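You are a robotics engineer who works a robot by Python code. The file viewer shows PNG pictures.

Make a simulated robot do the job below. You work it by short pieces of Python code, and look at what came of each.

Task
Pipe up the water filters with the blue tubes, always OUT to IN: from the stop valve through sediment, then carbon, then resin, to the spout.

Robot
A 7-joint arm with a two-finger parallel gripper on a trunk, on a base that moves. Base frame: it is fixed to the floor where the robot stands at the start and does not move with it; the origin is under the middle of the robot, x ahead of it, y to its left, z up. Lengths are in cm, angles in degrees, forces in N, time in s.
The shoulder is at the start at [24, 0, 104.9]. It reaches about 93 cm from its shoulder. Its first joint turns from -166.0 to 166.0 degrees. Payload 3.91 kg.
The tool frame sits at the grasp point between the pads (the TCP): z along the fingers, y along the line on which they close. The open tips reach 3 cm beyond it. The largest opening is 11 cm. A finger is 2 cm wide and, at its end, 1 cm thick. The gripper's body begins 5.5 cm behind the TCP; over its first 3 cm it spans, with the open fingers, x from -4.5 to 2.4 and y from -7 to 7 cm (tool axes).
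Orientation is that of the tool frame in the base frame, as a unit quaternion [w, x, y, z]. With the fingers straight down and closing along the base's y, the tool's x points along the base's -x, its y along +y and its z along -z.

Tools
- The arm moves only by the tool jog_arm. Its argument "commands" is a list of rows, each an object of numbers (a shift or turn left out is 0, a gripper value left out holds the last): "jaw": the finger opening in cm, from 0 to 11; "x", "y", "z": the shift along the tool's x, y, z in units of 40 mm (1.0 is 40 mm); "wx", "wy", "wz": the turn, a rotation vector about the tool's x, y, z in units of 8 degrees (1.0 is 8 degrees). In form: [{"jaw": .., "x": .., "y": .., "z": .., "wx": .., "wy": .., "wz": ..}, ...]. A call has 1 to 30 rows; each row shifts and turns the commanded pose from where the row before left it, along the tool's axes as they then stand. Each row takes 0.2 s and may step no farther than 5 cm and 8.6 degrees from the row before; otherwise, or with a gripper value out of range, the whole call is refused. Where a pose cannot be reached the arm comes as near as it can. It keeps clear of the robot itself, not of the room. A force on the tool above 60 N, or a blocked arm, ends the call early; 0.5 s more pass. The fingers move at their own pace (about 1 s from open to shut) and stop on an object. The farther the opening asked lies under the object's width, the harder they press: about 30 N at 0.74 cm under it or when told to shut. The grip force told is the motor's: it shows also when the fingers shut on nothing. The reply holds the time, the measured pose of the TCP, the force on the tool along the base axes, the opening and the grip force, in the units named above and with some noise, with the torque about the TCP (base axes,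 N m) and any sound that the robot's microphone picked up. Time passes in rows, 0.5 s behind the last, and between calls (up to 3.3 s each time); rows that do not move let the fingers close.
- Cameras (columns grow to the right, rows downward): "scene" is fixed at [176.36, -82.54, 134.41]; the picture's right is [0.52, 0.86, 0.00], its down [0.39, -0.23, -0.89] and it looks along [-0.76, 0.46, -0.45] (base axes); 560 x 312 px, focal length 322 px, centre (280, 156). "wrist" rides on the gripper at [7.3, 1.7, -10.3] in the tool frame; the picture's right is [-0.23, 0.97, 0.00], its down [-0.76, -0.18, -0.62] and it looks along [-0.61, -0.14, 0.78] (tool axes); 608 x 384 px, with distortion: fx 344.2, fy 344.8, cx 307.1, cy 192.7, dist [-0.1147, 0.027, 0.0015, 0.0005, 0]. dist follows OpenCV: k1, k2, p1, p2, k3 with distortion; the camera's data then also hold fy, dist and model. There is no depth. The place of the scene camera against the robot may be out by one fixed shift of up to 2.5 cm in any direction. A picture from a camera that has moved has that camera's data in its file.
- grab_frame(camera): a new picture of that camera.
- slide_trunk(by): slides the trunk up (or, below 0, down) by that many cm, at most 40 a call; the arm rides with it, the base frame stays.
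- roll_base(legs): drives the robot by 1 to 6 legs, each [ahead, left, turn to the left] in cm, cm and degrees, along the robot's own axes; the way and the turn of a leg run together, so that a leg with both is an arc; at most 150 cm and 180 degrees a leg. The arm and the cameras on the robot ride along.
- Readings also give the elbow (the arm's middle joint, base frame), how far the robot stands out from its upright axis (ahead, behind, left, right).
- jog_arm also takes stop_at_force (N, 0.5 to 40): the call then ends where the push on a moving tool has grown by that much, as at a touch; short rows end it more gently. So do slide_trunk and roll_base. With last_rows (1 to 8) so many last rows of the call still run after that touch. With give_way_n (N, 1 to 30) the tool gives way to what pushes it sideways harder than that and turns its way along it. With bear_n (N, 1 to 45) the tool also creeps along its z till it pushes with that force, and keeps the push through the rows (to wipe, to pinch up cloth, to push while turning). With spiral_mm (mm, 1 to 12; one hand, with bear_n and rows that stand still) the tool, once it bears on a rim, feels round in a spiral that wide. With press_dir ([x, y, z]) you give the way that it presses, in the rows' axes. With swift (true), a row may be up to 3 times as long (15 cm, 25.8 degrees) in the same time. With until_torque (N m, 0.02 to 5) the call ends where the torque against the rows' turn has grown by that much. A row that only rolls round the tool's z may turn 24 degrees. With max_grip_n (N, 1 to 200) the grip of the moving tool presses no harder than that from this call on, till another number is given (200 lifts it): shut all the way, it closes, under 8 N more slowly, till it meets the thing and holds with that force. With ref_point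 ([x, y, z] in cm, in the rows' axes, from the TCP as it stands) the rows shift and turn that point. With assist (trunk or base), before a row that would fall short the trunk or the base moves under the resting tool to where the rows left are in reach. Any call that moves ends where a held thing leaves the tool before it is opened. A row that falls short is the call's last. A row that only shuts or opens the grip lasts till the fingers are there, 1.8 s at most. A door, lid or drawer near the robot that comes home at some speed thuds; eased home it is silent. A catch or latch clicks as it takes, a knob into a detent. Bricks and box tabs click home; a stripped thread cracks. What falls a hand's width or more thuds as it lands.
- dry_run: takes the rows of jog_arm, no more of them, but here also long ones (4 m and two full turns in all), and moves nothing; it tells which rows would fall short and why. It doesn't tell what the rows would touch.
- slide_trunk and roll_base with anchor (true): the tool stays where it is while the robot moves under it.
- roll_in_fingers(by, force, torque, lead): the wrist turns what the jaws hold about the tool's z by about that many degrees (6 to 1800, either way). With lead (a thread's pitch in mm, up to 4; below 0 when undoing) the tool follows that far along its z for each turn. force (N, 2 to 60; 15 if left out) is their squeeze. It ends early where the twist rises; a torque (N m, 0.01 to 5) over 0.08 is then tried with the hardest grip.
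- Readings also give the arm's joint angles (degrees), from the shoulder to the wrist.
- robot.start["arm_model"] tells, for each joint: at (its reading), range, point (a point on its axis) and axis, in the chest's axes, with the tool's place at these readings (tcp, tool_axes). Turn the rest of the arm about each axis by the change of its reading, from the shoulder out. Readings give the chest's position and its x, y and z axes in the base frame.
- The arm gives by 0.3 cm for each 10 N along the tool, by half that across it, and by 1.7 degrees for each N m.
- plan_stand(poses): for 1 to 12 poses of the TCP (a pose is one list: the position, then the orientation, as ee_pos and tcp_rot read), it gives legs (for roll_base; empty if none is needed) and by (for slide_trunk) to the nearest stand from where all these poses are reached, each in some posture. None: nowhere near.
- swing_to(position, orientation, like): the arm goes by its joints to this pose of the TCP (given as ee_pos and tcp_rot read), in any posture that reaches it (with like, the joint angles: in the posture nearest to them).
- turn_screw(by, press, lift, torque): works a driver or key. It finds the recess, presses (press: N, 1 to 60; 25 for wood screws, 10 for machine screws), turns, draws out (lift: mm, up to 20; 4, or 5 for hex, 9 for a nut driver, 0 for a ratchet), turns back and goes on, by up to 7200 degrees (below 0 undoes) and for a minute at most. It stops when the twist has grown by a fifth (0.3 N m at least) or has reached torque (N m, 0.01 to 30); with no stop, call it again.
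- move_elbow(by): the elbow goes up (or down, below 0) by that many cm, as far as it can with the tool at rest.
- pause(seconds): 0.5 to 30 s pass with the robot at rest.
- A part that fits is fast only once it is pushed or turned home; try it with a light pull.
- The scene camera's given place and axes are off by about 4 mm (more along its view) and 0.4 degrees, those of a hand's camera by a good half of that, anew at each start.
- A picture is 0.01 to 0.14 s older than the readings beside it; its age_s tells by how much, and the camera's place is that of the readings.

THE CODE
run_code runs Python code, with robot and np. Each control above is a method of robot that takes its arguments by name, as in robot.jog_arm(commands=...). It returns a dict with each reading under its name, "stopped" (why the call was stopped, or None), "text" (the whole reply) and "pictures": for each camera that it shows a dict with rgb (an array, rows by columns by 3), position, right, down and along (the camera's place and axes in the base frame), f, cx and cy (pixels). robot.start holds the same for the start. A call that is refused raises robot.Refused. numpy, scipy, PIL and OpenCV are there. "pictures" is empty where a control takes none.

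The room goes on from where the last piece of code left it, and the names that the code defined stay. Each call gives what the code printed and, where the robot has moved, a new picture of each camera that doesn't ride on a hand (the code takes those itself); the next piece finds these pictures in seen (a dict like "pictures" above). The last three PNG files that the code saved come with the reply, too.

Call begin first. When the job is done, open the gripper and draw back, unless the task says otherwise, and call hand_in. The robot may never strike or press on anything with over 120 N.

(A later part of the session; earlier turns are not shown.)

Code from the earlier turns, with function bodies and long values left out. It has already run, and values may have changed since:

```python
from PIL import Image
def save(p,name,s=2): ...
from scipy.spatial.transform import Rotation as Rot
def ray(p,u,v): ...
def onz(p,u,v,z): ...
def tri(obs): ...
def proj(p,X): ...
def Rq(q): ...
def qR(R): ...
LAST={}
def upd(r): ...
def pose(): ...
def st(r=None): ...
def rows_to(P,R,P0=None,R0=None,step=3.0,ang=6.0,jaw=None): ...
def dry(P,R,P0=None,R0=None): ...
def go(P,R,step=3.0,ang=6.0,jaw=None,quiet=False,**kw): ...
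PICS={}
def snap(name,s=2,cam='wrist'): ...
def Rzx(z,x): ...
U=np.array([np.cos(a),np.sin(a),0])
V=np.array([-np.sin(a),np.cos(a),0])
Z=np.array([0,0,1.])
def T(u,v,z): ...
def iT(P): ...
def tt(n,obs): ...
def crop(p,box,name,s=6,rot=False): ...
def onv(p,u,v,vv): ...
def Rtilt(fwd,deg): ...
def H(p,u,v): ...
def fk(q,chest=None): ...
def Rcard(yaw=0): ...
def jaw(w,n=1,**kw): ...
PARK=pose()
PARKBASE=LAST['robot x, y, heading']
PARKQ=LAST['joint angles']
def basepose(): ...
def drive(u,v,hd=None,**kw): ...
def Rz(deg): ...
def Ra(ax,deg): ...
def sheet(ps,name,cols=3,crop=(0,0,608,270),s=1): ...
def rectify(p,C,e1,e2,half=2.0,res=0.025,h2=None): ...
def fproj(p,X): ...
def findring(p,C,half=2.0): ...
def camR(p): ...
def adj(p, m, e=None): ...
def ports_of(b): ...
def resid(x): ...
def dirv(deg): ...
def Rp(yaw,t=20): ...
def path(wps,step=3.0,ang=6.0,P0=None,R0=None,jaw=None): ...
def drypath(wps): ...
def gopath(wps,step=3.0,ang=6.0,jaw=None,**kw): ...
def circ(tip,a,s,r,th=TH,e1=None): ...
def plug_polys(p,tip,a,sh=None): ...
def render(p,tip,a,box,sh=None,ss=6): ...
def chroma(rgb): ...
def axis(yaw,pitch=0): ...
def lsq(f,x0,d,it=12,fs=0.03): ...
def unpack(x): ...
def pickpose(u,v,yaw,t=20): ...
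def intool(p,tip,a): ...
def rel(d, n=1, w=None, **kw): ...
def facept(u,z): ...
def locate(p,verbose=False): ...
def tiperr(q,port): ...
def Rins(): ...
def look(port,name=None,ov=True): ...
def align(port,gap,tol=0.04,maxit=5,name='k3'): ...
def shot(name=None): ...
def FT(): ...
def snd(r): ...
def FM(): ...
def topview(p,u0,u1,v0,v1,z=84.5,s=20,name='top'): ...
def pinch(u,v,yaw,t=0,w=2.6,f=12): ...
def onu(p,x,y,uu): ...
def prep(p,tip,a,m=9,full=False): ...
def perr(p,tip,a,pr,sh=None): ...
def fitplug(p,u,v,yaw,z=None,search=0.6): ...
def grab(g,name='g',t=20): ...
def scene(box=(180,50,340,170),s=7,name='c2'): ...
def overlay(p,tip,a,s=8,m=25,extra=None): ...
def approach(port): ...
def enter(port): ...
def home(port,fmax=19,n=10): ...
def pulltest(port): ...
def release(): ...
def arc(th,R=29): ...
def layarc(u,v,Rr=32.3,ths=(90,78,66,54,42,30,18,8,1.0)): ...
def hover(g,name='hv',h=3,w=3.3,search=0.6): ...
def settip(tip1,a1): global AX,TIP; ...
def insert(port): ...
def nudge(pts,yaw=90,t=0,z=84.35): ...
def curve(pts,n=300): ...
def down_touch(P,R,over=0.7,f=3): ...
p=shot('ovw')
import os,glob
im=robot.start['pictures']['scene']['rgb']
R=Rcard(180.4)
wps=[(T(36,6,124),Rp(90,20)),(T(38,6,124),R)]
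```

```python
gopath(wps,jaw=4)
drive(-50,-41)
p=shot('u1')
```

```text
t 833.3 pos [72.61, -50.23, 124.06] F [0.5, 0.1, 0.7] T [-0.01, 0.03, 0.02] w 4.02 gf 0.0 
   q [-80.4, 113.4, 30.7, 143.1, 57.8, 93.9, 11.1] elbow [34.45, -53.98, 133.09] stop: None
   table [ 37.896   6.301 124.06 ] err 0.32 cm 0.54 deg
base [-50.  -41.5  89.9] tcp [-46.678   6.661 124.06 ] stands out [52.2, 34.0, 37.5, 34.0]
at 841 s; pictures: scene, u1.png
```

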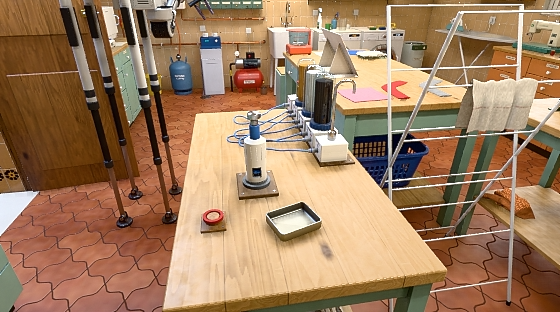

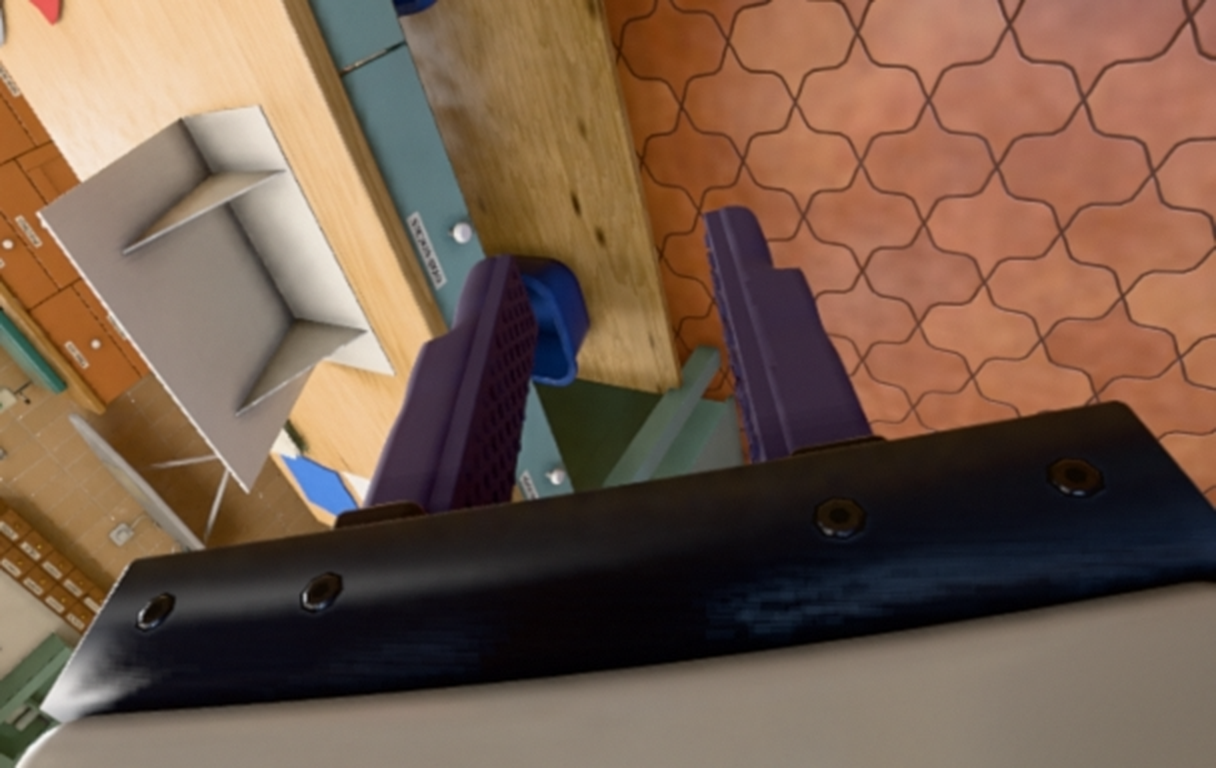

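```python
drive(-78,27,90)
Pk,Rk=PARK
print(iT(pose()[0]))
gopath([(Pk-8*Rk[:,2],Rk)],jaw=4,stop_at_force=6)
p=shot('u2')
scene((280,0,420,110),7,'sc')
```

```text
base [-77.1  26.7  89.5] tcp [-73.44  74.58 124.15] stands out [52.1, 34.0, 37.4, 34.0]
[-73.44  74.58 124.15]
t 848.9 pos [-3.76, 59.69, 116.75] F [0.0, -0.4, 0.2] T [0.04, 0.01, -0.02] w 4.02 gf 0.1 
   q [-74.7, 110.0, 50.9, 146.8, 77.0, 87.5, 9.2] elbow [-43.17, 54.68, 130.63] stop: None
   table [-73.055  81.164 116.75 ] err 0.14 cm 0.30 deg
at 849 s; pictures: scene, u2.png, sc.png
```

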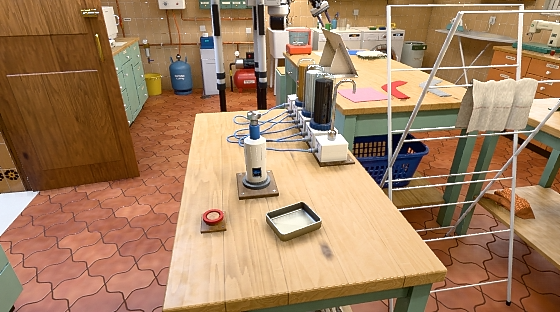

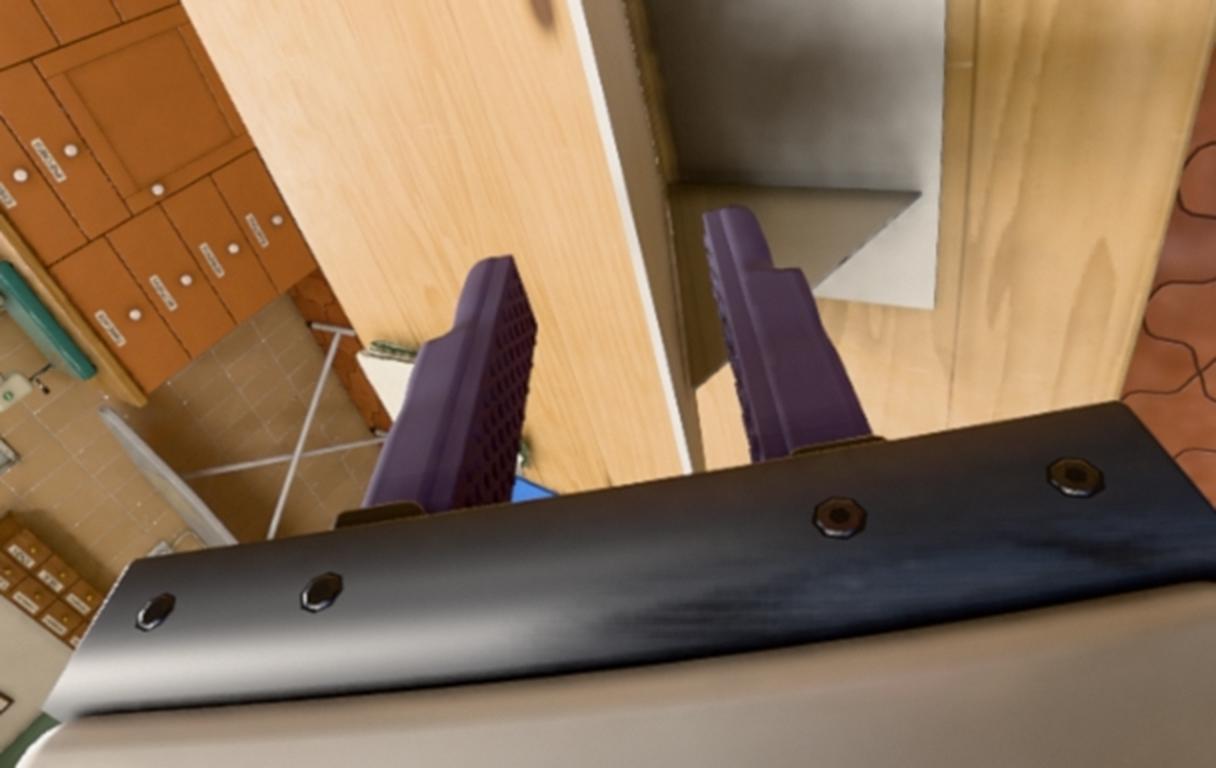

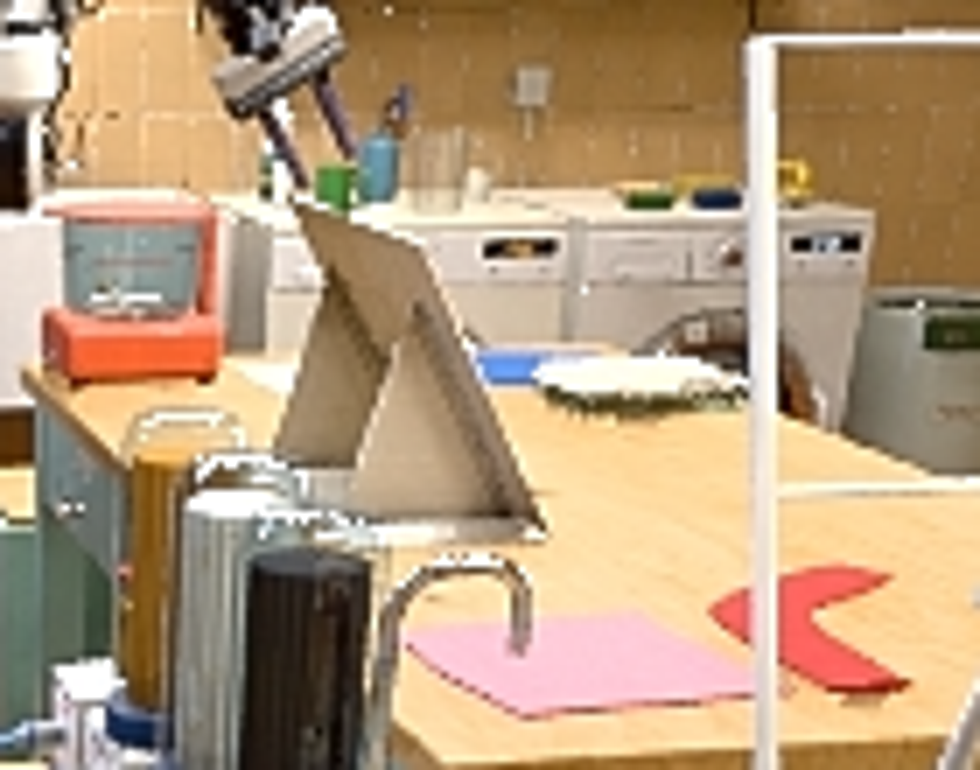

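```python
gopath([(Pk,Rk)],step=1.0,stop_at_force=3)
p=shot('u3')
```

```text
t 851.1 pos [-3.22, 61.36, 114.4] F [0.4, -0.2, 0.1] T [0.01, 0.0, -0.02] w 4.02 gf 0.0 
   q [-73.4, 109.5, 57.5, 146.8, 82.3, 85.1, 9.0] elbow [-42.51, 55.46, 130.08] stop: None
   table [-73.156  82.917 114.4  ] err 5.00 cm 0.58 deg
at 852 s; pictures: scene, u3.png
```

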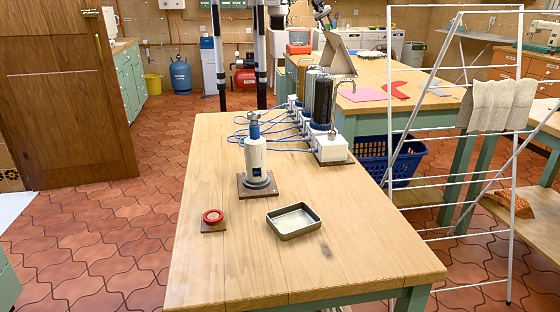

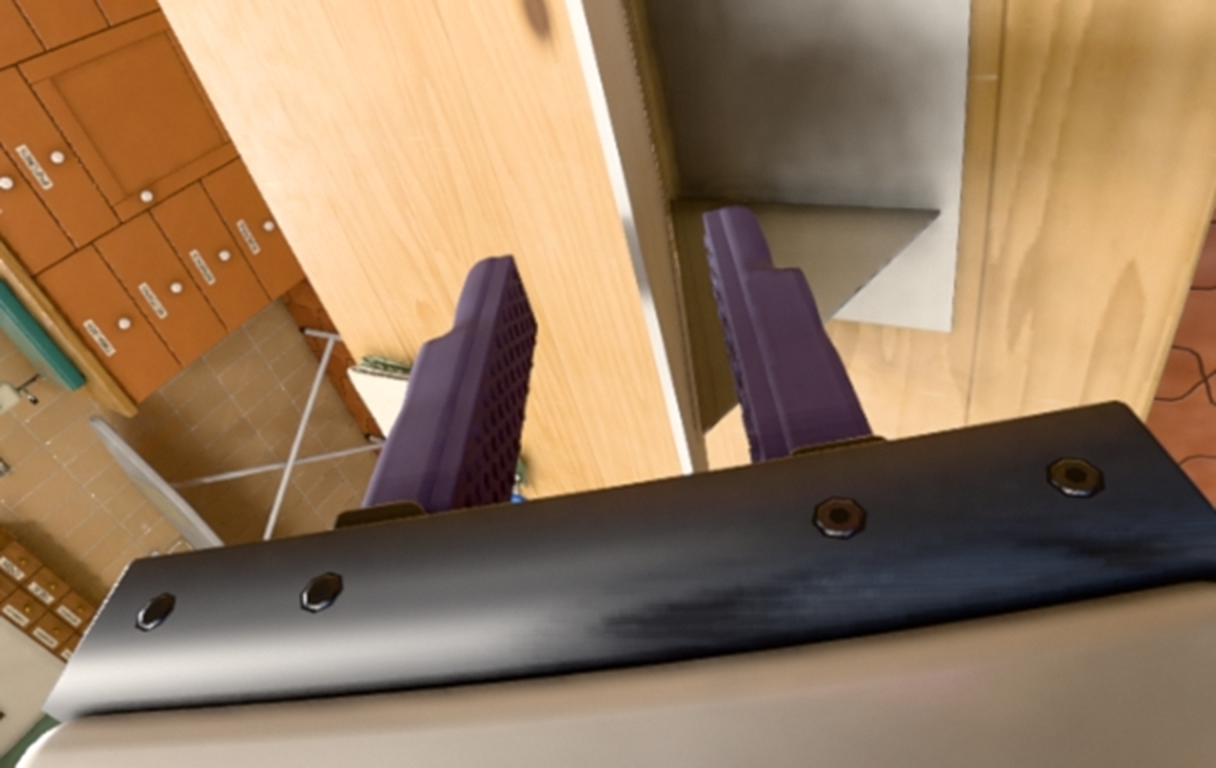

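```python
print(LAST['text'])
print([ (j['at'],j['range']) for j in robot.start['arm_model']['joints']] if 'joints' in robot.start['arm_model'] else robot.start['arm_model'])
print(drypath([(Pk,Rk)]))
```

```text
clock: 851.6
ee_pos: [-3.22, 61.37, 114.41]
tcp_rot: [-0.256, 0.949, -0.177, 0.045]
ft_force: [0.4, 1.5, 0.1]
mean force: [-0.19, 0.04, -0.18]
wrist_torque: [0.01, 0.0, 0.01]
grip_width: 4.02
grip_force: 0.0
joint angles: [-73.4, 109.5, 57.4, 146.7, 82.3, 85.1, 9.0]
elbow: [-42.51, 55.46, 130.08]
trunk travel left (down, up): [-67.6, 0.6]
robot x, y, heading: [-27.18, 10.44, 68.3]
stands out: [60.4, 34.0, 37.6, 34.0]
chest position: [-22.1, 23.44, 116.21]
chest axes: [[0.3717, 0.9283, 0.0], [-0.9283, 0.3717, 0.0], [0.0, 0.0, 1.0]]
{'at': [33.26, 102.86, 61.02, 107.03, 67.63, 112.71, 31.82], 'range': [[-164.0, 164.0], [-66.0, 124.0], [-147.0, 147.0], [2.0, 147.0], [-164.0, 164.0], [-115.0, 115.0], [-172.0, 172.0]], 'point': [[10.0, 0.0, 10.0], [10.0, 0.0, 0.0], [18.8, -5.77, 2.4], [37.34, -21.62, 9.68], [30.47, -29.72, 15.37], [11.28, -41.62, 24.83], [11.28, -41.63, 17.83]], 'axis': [[0.0, 0.0, -1.0], [-0.5485, -0.8362, 0.0], [0.8152, -0.5347, 0.2225], [-0.103, -0.5119, -0.8528], [-0.7838, -0.4862, 0.3865], [0.5272, -0.8498, 0.0001], [-0.0004, -0.0004, -1.0]], 'slides': [False, False, False, False, False, False, False], 'tcp': [11.27, -41.63, 4.33], 'tool_axes': [[-1.0, 0.0001, 0.0004], [0.0001, 1.0, -0.0004], [-0.0004, -0.0004, -1.0]]}
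2 would fall short: row 1 (row 1: joint 4 at its end (1 is at the shoulder); short by 1.3 cm and 0.0 degrees; the last pose is in reach with the trunk moved by -5.0 cm; with assist the robot looks for a place from which the rows are in reach)
False
at 852 s; pictures: scene
```

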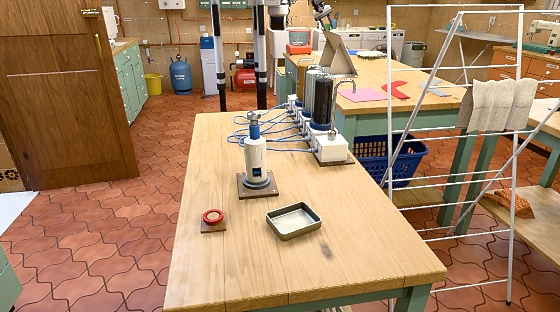

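```python
r=upd(robot.slide_trunk(by=-9,anchor=True));st();print(LAST['trunk travel left (down, up)'])
if drypath([(Pk,Rk)]):
    gopath([(Pk,Rk)],step=1.0,stop_at_force=3)
p=shot('u3')
```

```text
t 853.6 pos [-3.16, 61.33, 114.51] F [0.0, 0.4, 0.0] T [0.01, 0.0, 0.01] w 4.02 gf 0.1 
   q [-72.6, 113.1, 45.1, 135.9, 70.9, 92.9, 15.4] elbow [-41.77, 55.13, 123.41] stop: None
[-58.6, 9.6]
2 every row is in reach
t 856.1 pos [-2.33, 63.37, 109.88] F [0.4, 0.4, 0.0] T [-0.01, -0.02, 0.01] w 4.02 gf 0.1 
   q [-71.9, 110.7, 53.8, 139.3, 78.8, 87.8, 13.9] elbow [-41.92, 55.94, 121.81] stop: None
   table [-73.053  85.112 109.88 ] err 0.08 cm 0.43 deg
at 857 s; pictures: scene, u3.png
```

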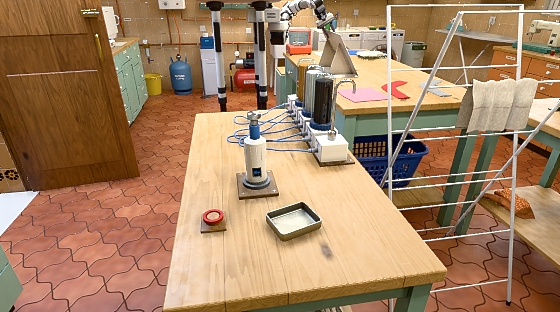

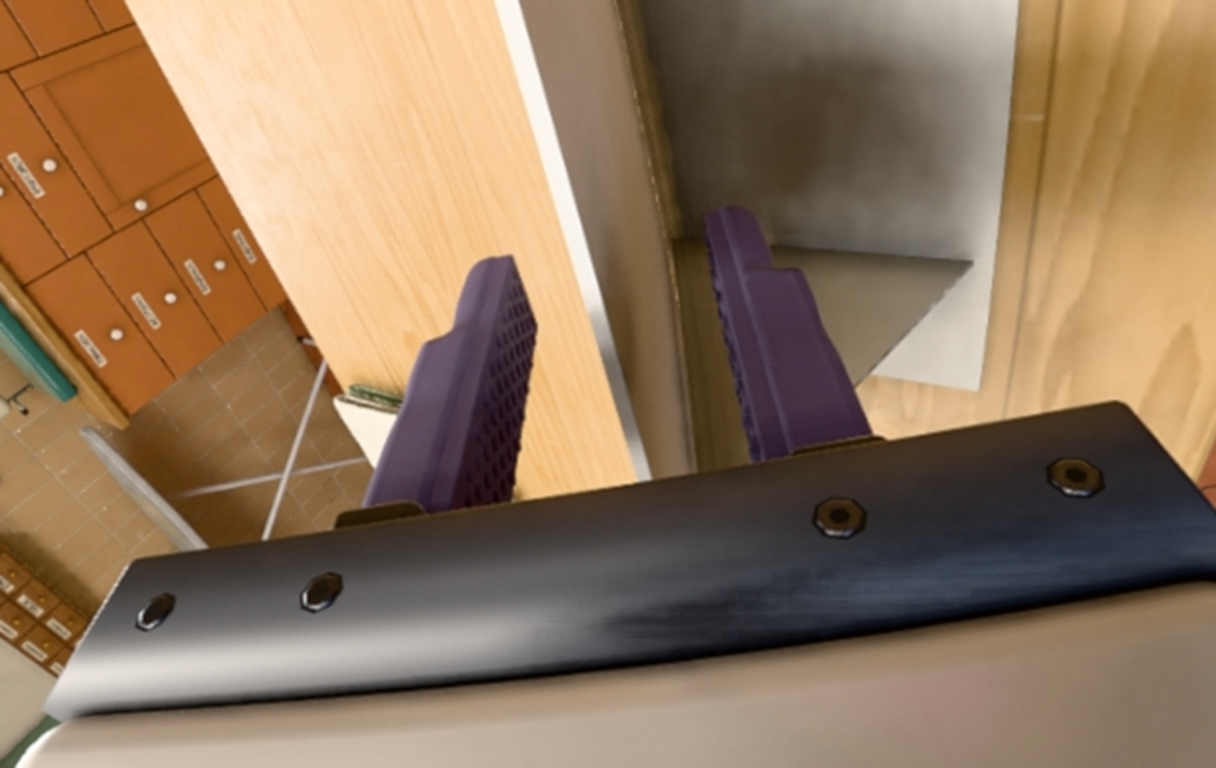

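```python
jaw(1.5,2,max_grip_n=40)
jaw(0,3,max_grip_n=40)
print(FM(),LAST['wrist_torque'])
PG=pose()
p=shot('u4')
rel(3*Z,6);st();print(FM(),LAST['wrist_torque'])
p=shot('u5')
scene((280,0,420,110),7,'sc')
```

```text
t 857.5 pos [-2.33, 63.36, 109.9] F [0.4, -0.6, 0.0] T [0.03, 0.03, 0.02] w 1.51 gf 0.1 
   q [-71.9, 110.7, 53.8, 139.3, 78.8, 87.9, 13.9] elbow [-41.92, 55.94, 121.81] stop: None
t 858.8 pos [-2.32, 63.37, 109.91] F [-0.4, 1.0, 0.8] T [-0.18, 0.1, -0.04] w 0.27 gf 29.8 
   q [-71.8, 110.7, 53.8, 139.0, 78.6, 88.0, 14.1] elbow [-42.05, 56.12, 121.8] stop: None
[-0.057 -0.129  1.3  ] [-0.12, 0.09, -0.05]
t 861.9 pos [-2.26, 63.29, 112.73] F [0.4, 0.4, -2.2] T [-0.17, 0.08, 0.02] w 0.27 gf 30.0 
   q [-71.7, 112.2, 49.9, 135.7, 74.9, 90.3, 15.9] elbow [-41.96, 55.68, 122.76] stop: None
[ 0.367 -0.394 -2.1  ] [-0.16, 0.06, 0.02]
at 863 s; pictures: scene, u4.png, u5.png, sc.png
```

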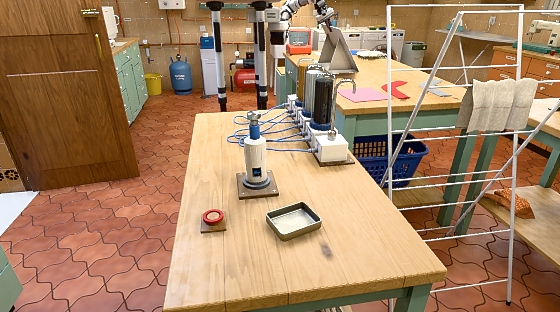

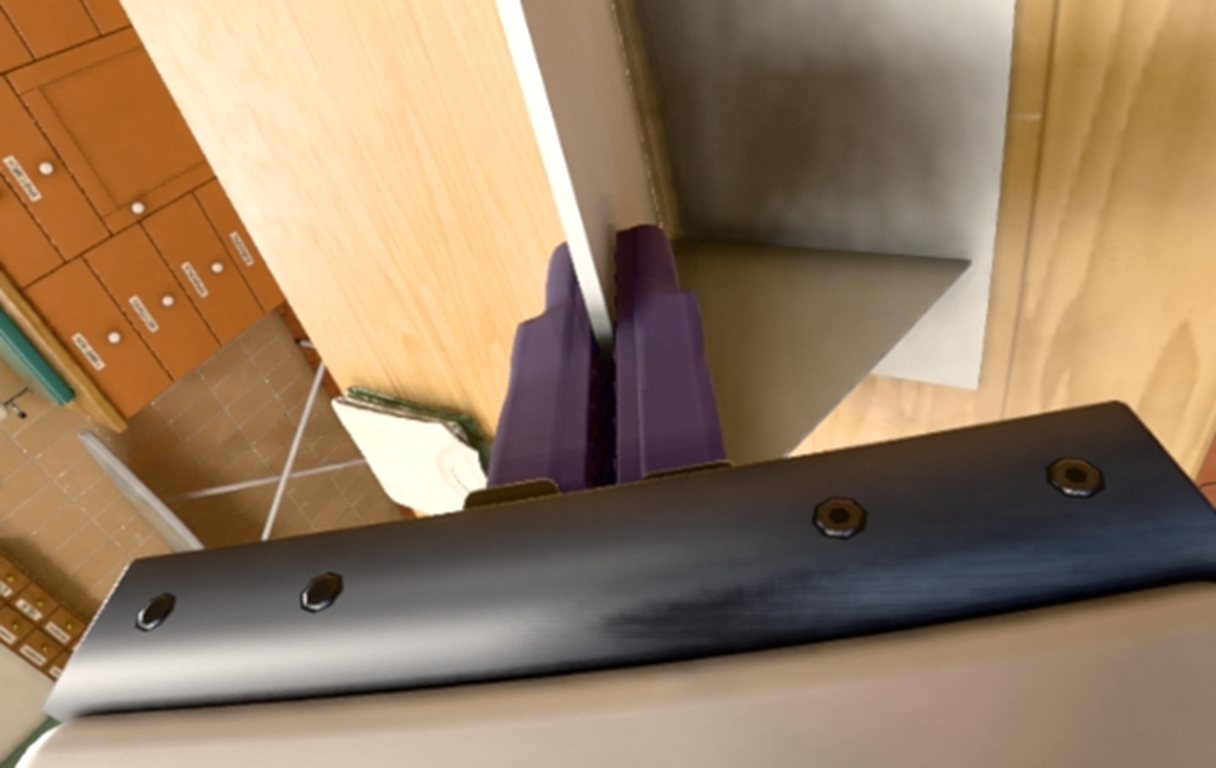

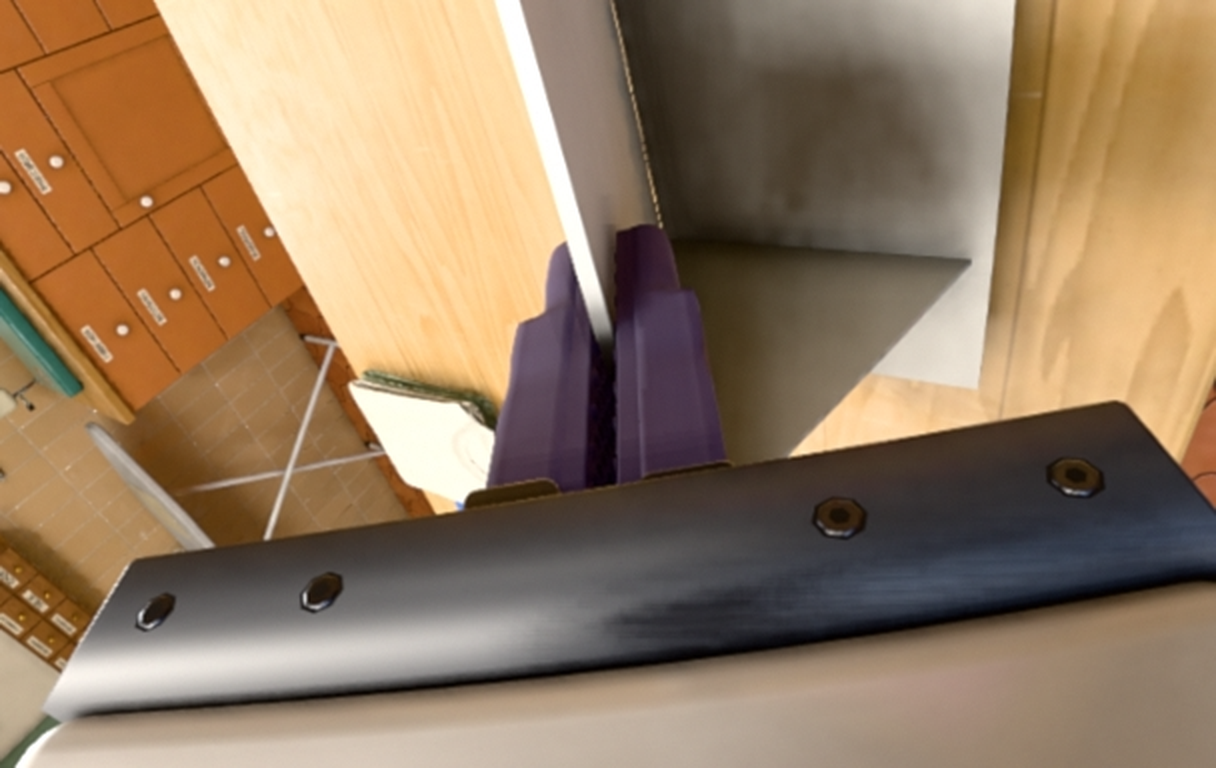

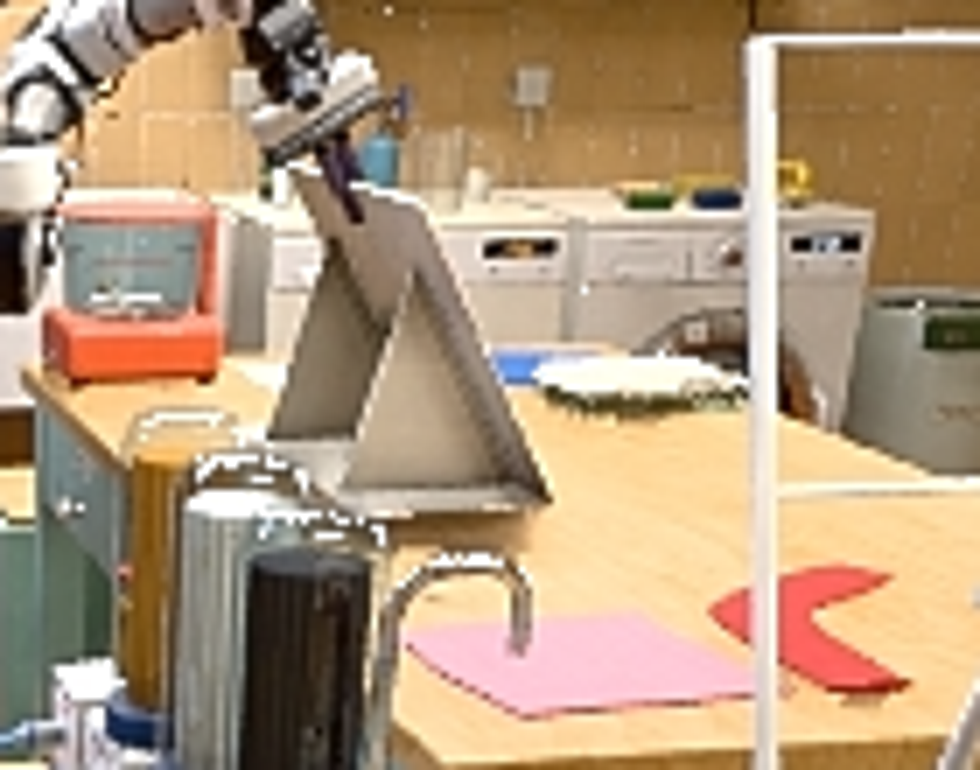

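```python
r=upd(robot.slide_trunk(by=9));st()
print(iT(pose()[0]))
r=upd(robot.roll_base(legs=[[0,0,-45]]));st();print(r['stopped'],basepose(),iT(pose()[0]))
scene((150,0,420,150),4,'sc')
p=shot('u6')
```

```text
t 864.6 pos [-2.47, 63.31, 121.71] F [-0.2, 0.3, -3.2] T [-0.14, 0.06, 0.03] w 0.27 gf 29.8 
   q [-71.6, 112.3, 50.0, 135.7, 74.9, 90.3, 15.7] elbow [-41.46, 55.51, 131.78] stop: None
[-73.162  85.006 121.71 ]
t 867.0 pos [27.82, 29.63, 121.7] F [0.5, -0.2, -3.4] T [-0.07, 0.17, 0.0] w 0.27 gf 30.8 
   q [-71.6, 112.3, 49.9, 135.6, 74.9, 90.3, 15.8] elbow [-4.85, 52.42, 131.92] stop: None
None (np.float64(-77.59195408181674), np.float64(26.493845733778304), 44.0) [-32.742  64.559 121.7  ]
at 868 s; pictures: scene, sc.png, u6.png
```

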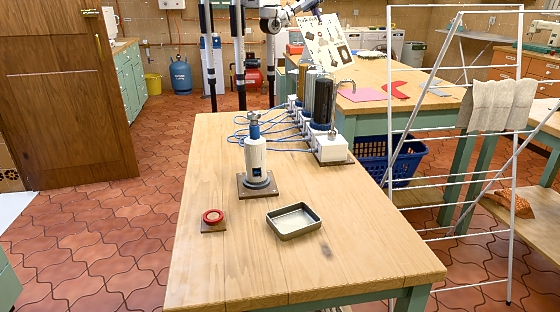

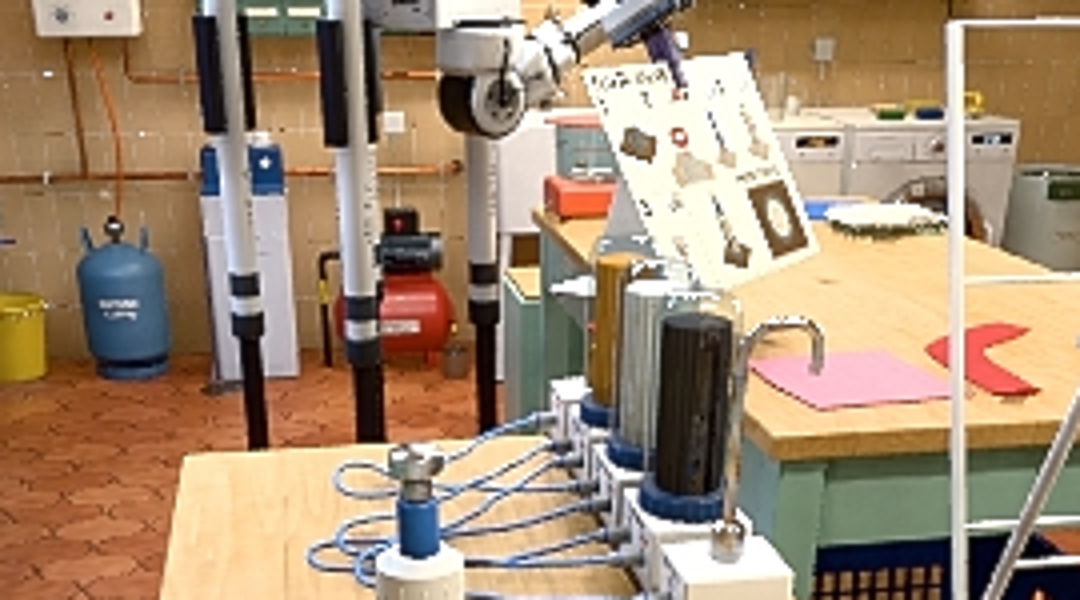

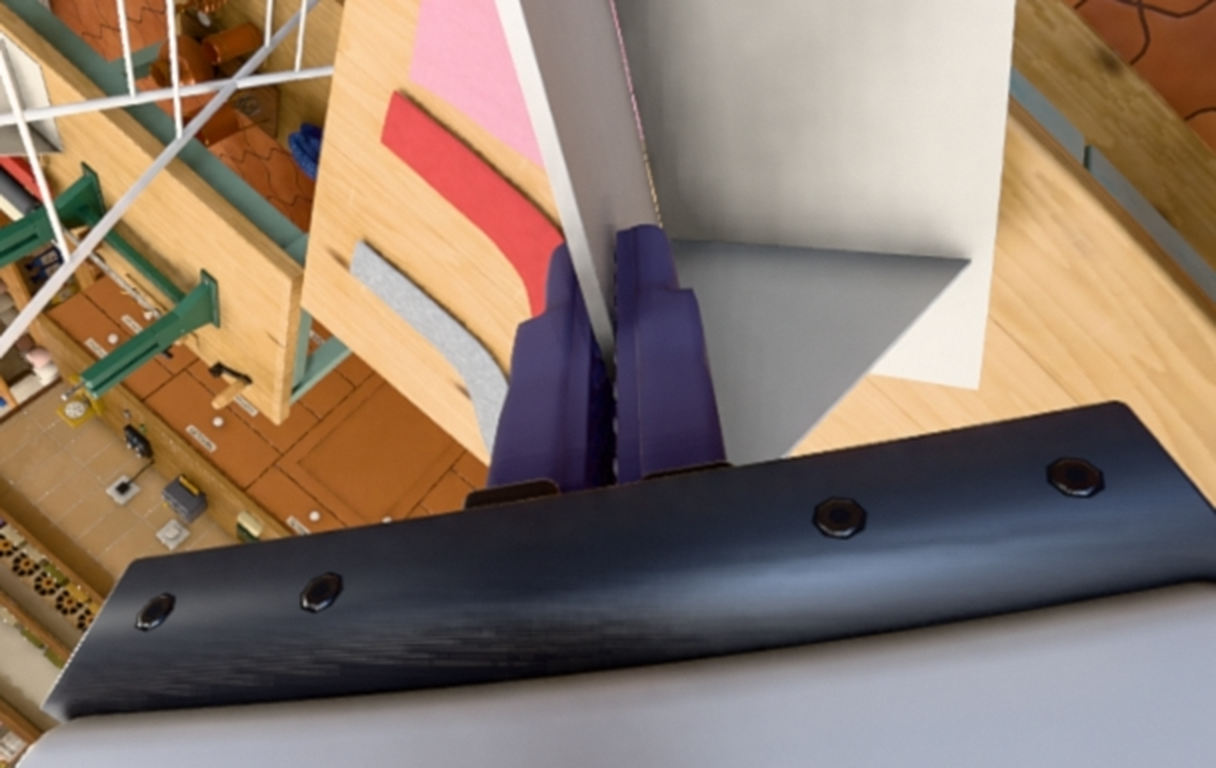

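```python
u,v,h=basepose()
r=upd(robot.roll_base(legs=[[0,0,float(-h)]]));st();print(r['stopped'],basepose(),iT(pose()[0]))
wps=[(T(-12,17,122),Rcard(90)),(T(-8,15,122),Rcard(45)),(T(-5,14,122),Rcard(1.5))]
print(drypath(wps))
print(LAST['trunk travel left (down, up)'])
```

```text
t 869.8 pos [25.52, -14.42, 121.74] F [-0.6, -0.8, -2.4] T [0.04, 0.14, 0.04] w 0.27 gf 30.1 
   q [-71.6, 112.3, 49.9, 135.6, 74.9, 90.3, 15.8] elbow [17.99, 25.15, 131.58] stop: None
None (np.float64(-77.2473892794169), np.float64(26.766930147370804), -0.1999999999999993) [-18.957  22.658 121.74 ]
14 every row is in reach
True
[-67.6, 0.7]
at 870 s; pictures: scene
```

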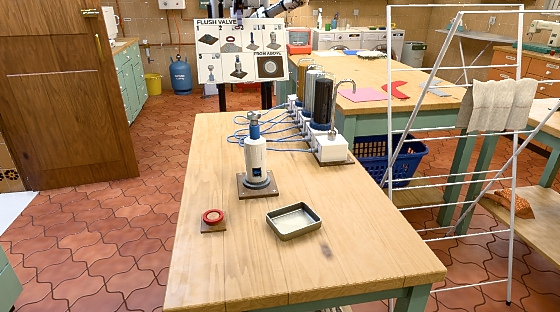

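```python
gopath(wps,step=2,ang=4,stop_at_force=8)
p=shot('u7')
scene((130,0,400,150),4,'sc')
def q4(R):
    q=Rot.from_matrix(R).as_quat();return [float(q[3]),float(q[0]),float(q[1]),float(q[2])]
print(q4(pose()[1]),LAST['tcp_rot'])
```

```text
t 878.5 pos [35.36, -27.44, 121.89] F [0.7, 0.0, -2.8] T [0.14, -0.06, 0.02] w 0.27 gf 30.5 
   q [-41.2, 92.4, 56.3, 95.9, 68.1, 96.5, 115.5] elbow [30.15, 10.95, 119.54] stop: None
   table [ -5.074  14.078 121.89 ] err 0.15 cm 0.20 deg
[-0.04602076004522673, 0.16607491668494864, 0.951429191369796, -0.255115082859409] [-0.046, 0.166, 0.951, -0.255]
at 879 s; pictures: scene, u7.png, sc.png
```

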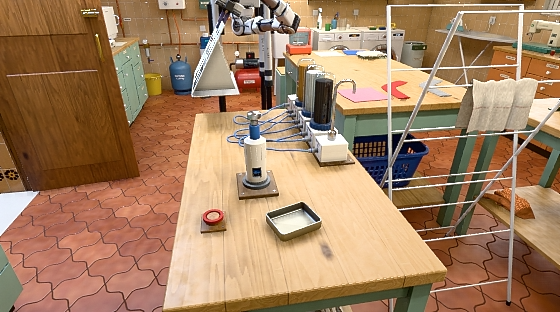

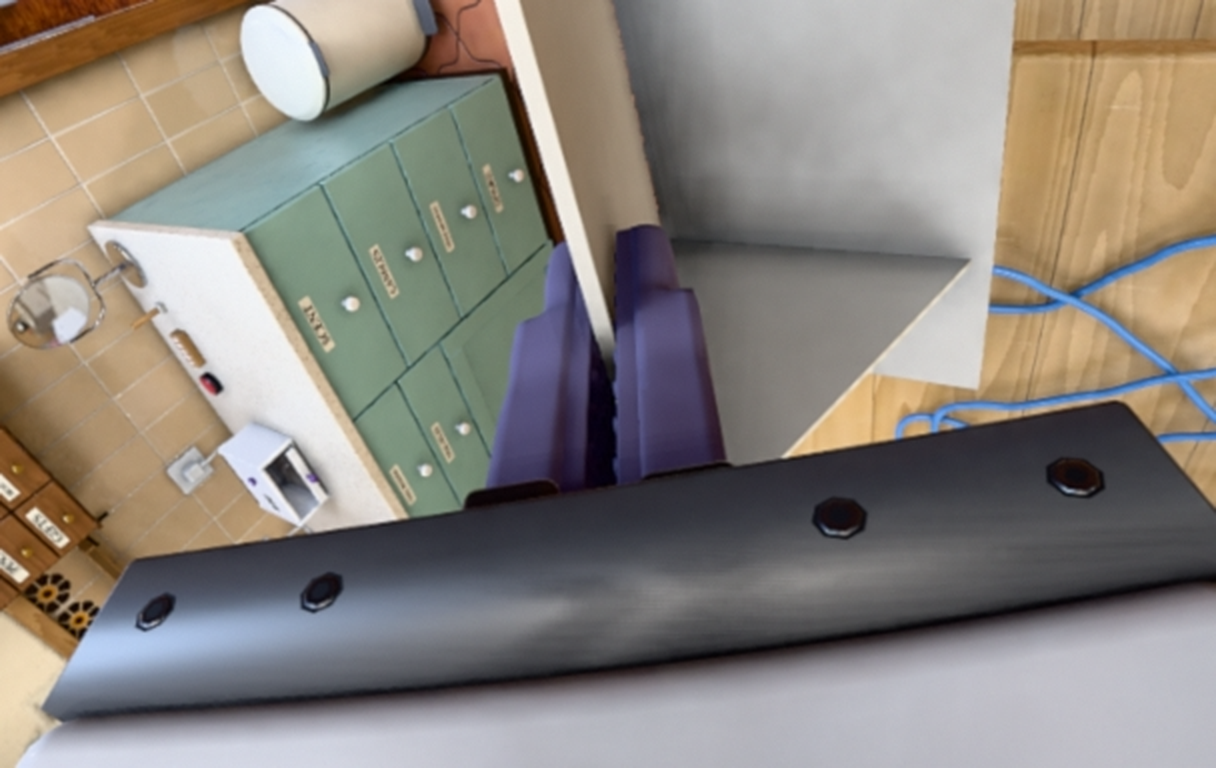

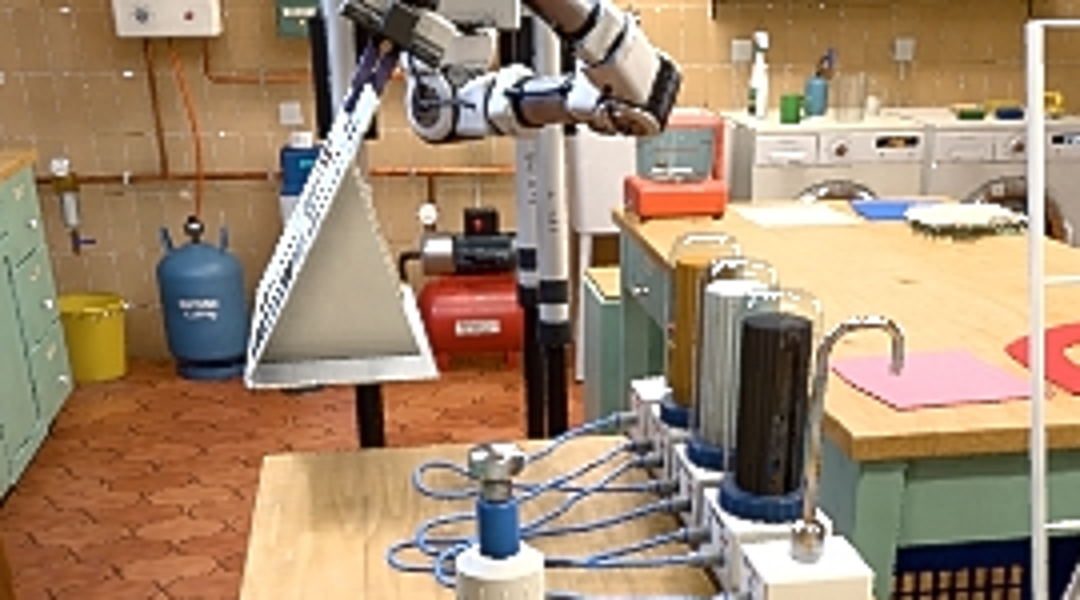

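```python
drive(-46,15,0,stop_at_force=10)
st();print('elbow',iT(LAST['elbow']))
R=Rcard(1.45)
wps=[(T(32.6,5,120),R),(T(32.6,5,110),R),(T(32.6,31,110),R)]
print(drypath(wps))
scene((130,0,400,220),4,'sc')
```

```text
base [-46.1  14.9  -0.4] tcp [ 26.124   2.335 121.95 ] stands out [77.0, 34.0, 34.0, 34.0]
t 886.1 pos [60.2, -49.67, 121.95] F [0.0, 0.1, -3.3] T [0.17, -0.07, -0.01] w 0.27 gf 29.8 
   q [-41.2, 92.4, 56.3, 96.0, 68.1, 96.5, 115.4] elbow [54.77, -11.5, 119.31] stop: None
elbow [  7.258  35.958 119.31 ]
10 every row is in reach
True
at 886 s; pictures: scene, sc.png
```

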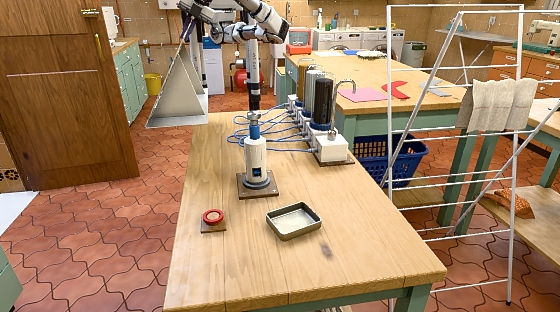

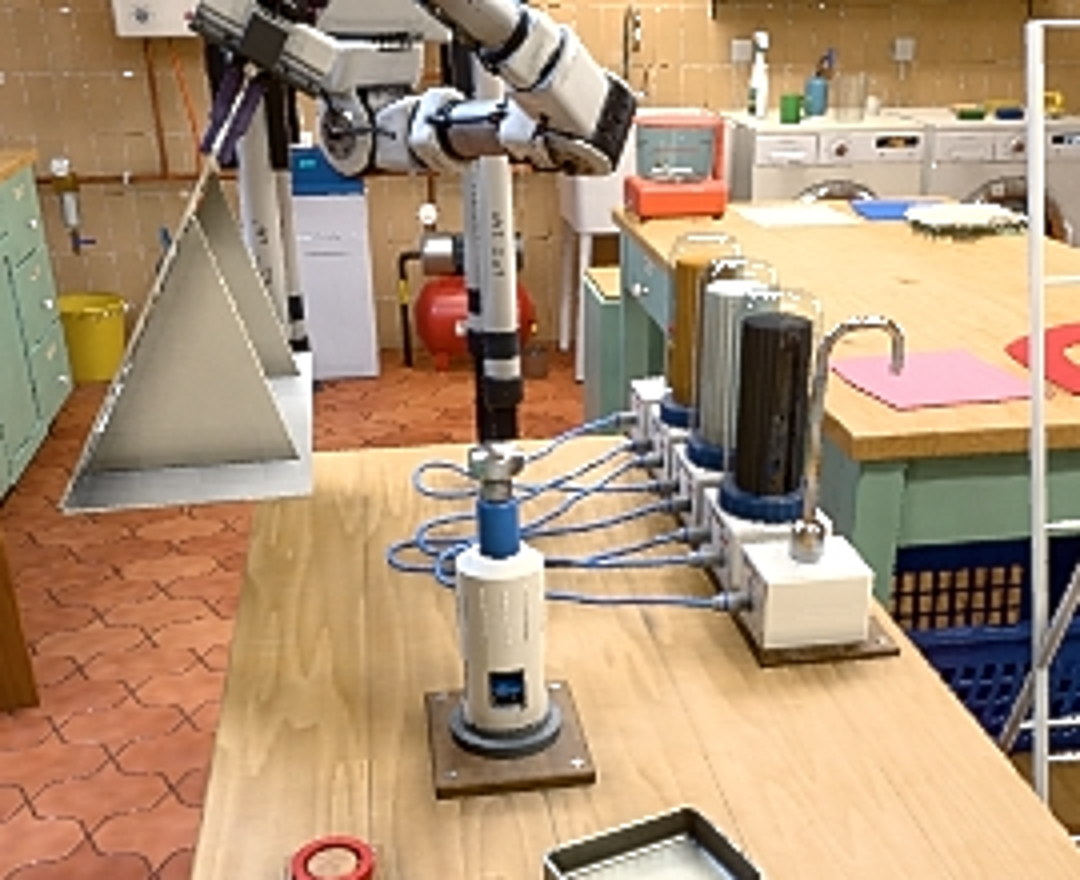

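```python
gopath([(T(32.6,5.5,115),R)],step=1.5,stop_at_force=5);print('elbow',iT(LAST['elbow']))
r=upd(robot.move_elbow(by=10));st();print('elbow',iT(LAST['elbow']),iT(pose()[0]))
wps=[(T(32.6,5.5,110),R),(T(32.6,31,110),R)]
print(drypath(wps))
gopath([(T(32.6,5.5,111.5),R)],step=0.8,stop_at_force=3);print('elbow',iT(LAST['elbow']))
p=shot('u8')
scene((130,0,400,220),4,'sc')
```

```text
t 890.6 pos [67.44, -49.05, 115.11] F [-0.1, -0.3, -2.8] T [0.13, -0.05, 0.0] w 0.27 gf 30.1 
   q [-41.0, 87.0, 61.6, 87.5, 74.3, 95.1, 127.5] elbow [54.79, -11.51, 116.41] stop: None
   table [ 32.649   5.531 115.11 ] err 0.12 cm 0.19 deg
elbow [  7.28   35.956 116.41 ]
t 891.6 pos [67.42, -49.03, 115.07] F [0.2, -0.1, -3.0] T [0.17, -0.04, 0.01] w 0.27 gf 30.6 
   q [-46.7, 102.9, 79.1, 87.5, 56.0, 79.6, 134.7] elbow [52.86, -8.94, 125.02] stop: None
elbow [  4.551  37.654 125.02 ] [ 32.624   5.543 115.07 ]
8 every row is in reach
True
t 893.4 pos [67.44, -48.99, 111.52] F [0.3, -0.2, -2.7] T [0.17, -0.04, -0.02] w 0.27 gf 29.6 
   q [-47.5, 101.2, 82.2, 90.1, 57.9, 75.8, 135.3] elbow [52.92, -8.21, 123.85] stop: None
   table [ 32.628   5.587 111.52 ] err 0.09 cm 0.29 deg
elbow [  4.343  38.356 123.85 ]
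at 894 s; pictures: scene, u8.png, sc.png
```

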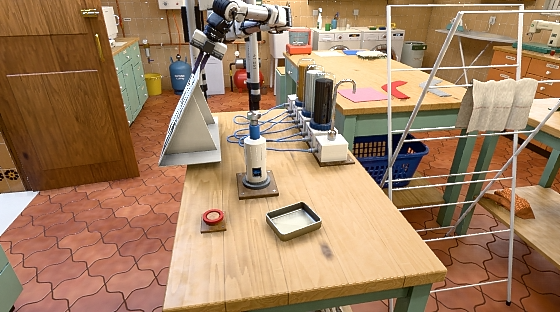

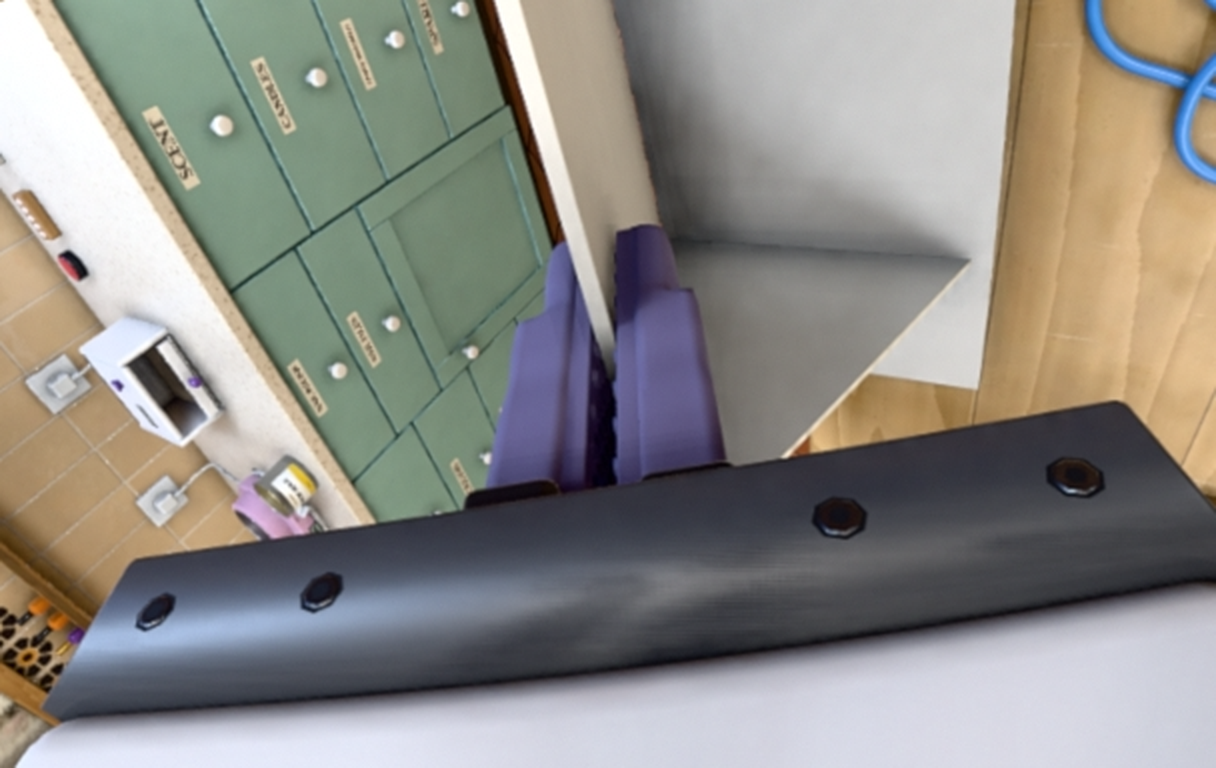

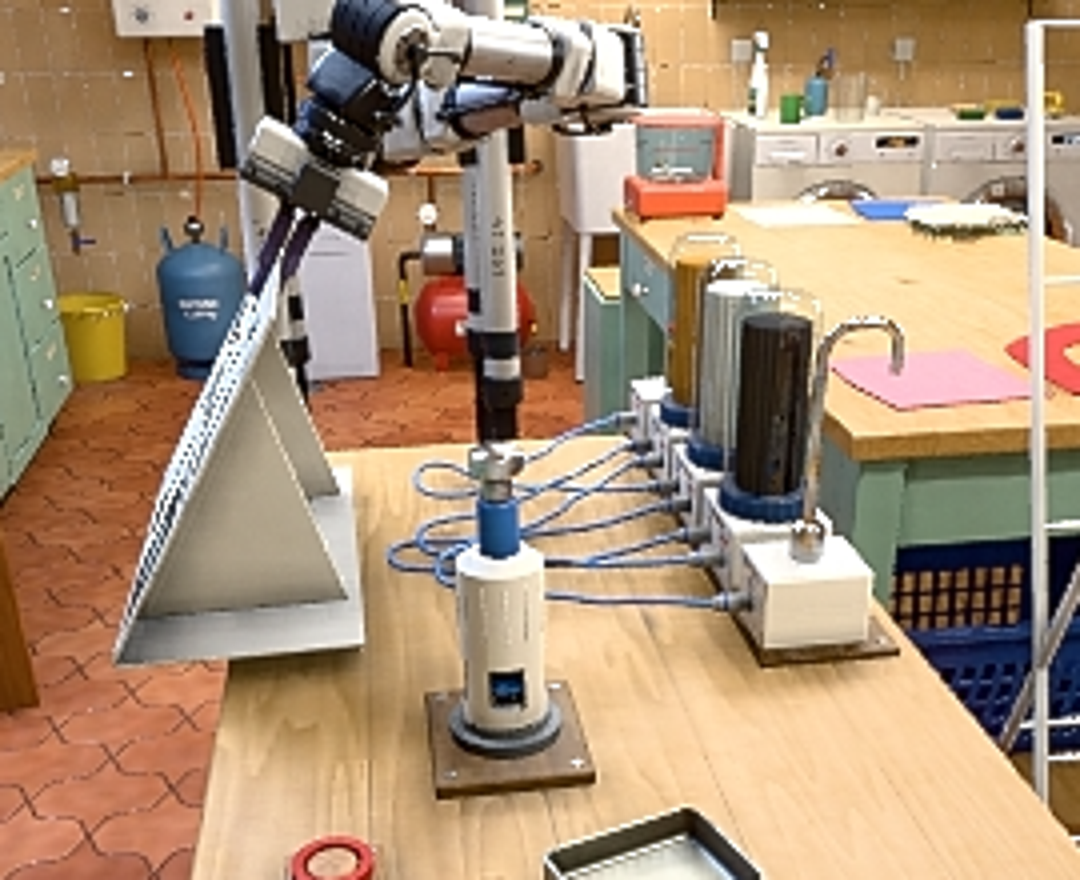

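```python
Rs=Rot.from_rotvec(np.radians(-0.8)*U).as_matrix()@R
gopath([(T(32.6,6.0,110.7),Rs)],step=0.4,stop_at_force=2.5)
def FMM(s=1.0):
    r=upd(robot.pause(seconds=s));F=np.array(LAST.get('mean force',LAST['ft_force']));M=np.array(LAST['wrist_torque'])
    return np.round([F@U,F@V,F@Z],2),np.round([M@U,M@V,M@Z],2)
print(FMM())
for k in range(10):
    rel(-0.12*Z);F,M=FMM(0.5);print(iT(pose()[0]),F,M)
    if F[2]>-1.3: break
p=shot('u8')
```

```text
t 894.9 pos [67.5, -48.68, 110.69] F [-0.5, 0.3, -2.7] T [0.18, -0.03, 0.01] w 0.27 gf 30.1 
   q [-48.0, 100.3, 82.6, 90.4, 58.1, 75.5, 135.9] elbow [53.02, -8.0, 123.09] stop: None
   table [ 32.572   5.898 110.69 ] err 0.11 cm 0.44 deg
(array([ 0.4 , -0.11, -2.83]), array([ 0.14,  0.  , -0.01]))
[ 32.531   5.947 110.57 ] [-0.1   0.06 -2.83] [ 0.19 -0.04  0.02]
[ 32.568   5.961 110.43 ] [-0.02 -0.02 -3.27] [ 0.16 -0.    0.03]
[ 32.655   5.877 110.33 ] [-0.31  0.04 -2.89] [ 0.19  0.02 -0.03]
[ 32.668   5.871 110.27 ] [-0.3   0.39 -2.83] [0.19 0.02 0.  ]
[ 32.627   6.005 110.11 ] [-0.21  0.11 -2.44] [0.2  0.04 0.01]
[ 32.638   5.838 109.87 ] [-0.03 -0.12 -2.9 ] [ 0.17  0.02 -0.01]
[ 32.63    5.942 109.86 ] [-0.08 -0.16 -2.49] [ 0.19  0.01 -0.03]
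[ 32.541   5.95  109.75 ] [ 0.5  -0.15 -1.61] [ 0.17  0.08 -0.02]
[ 32.498   5.923 109.89 ] [-0.04 -0.98  2.79] [0.13 0.06 0.01]
at 905 s; pictures: scene, u8.png
```

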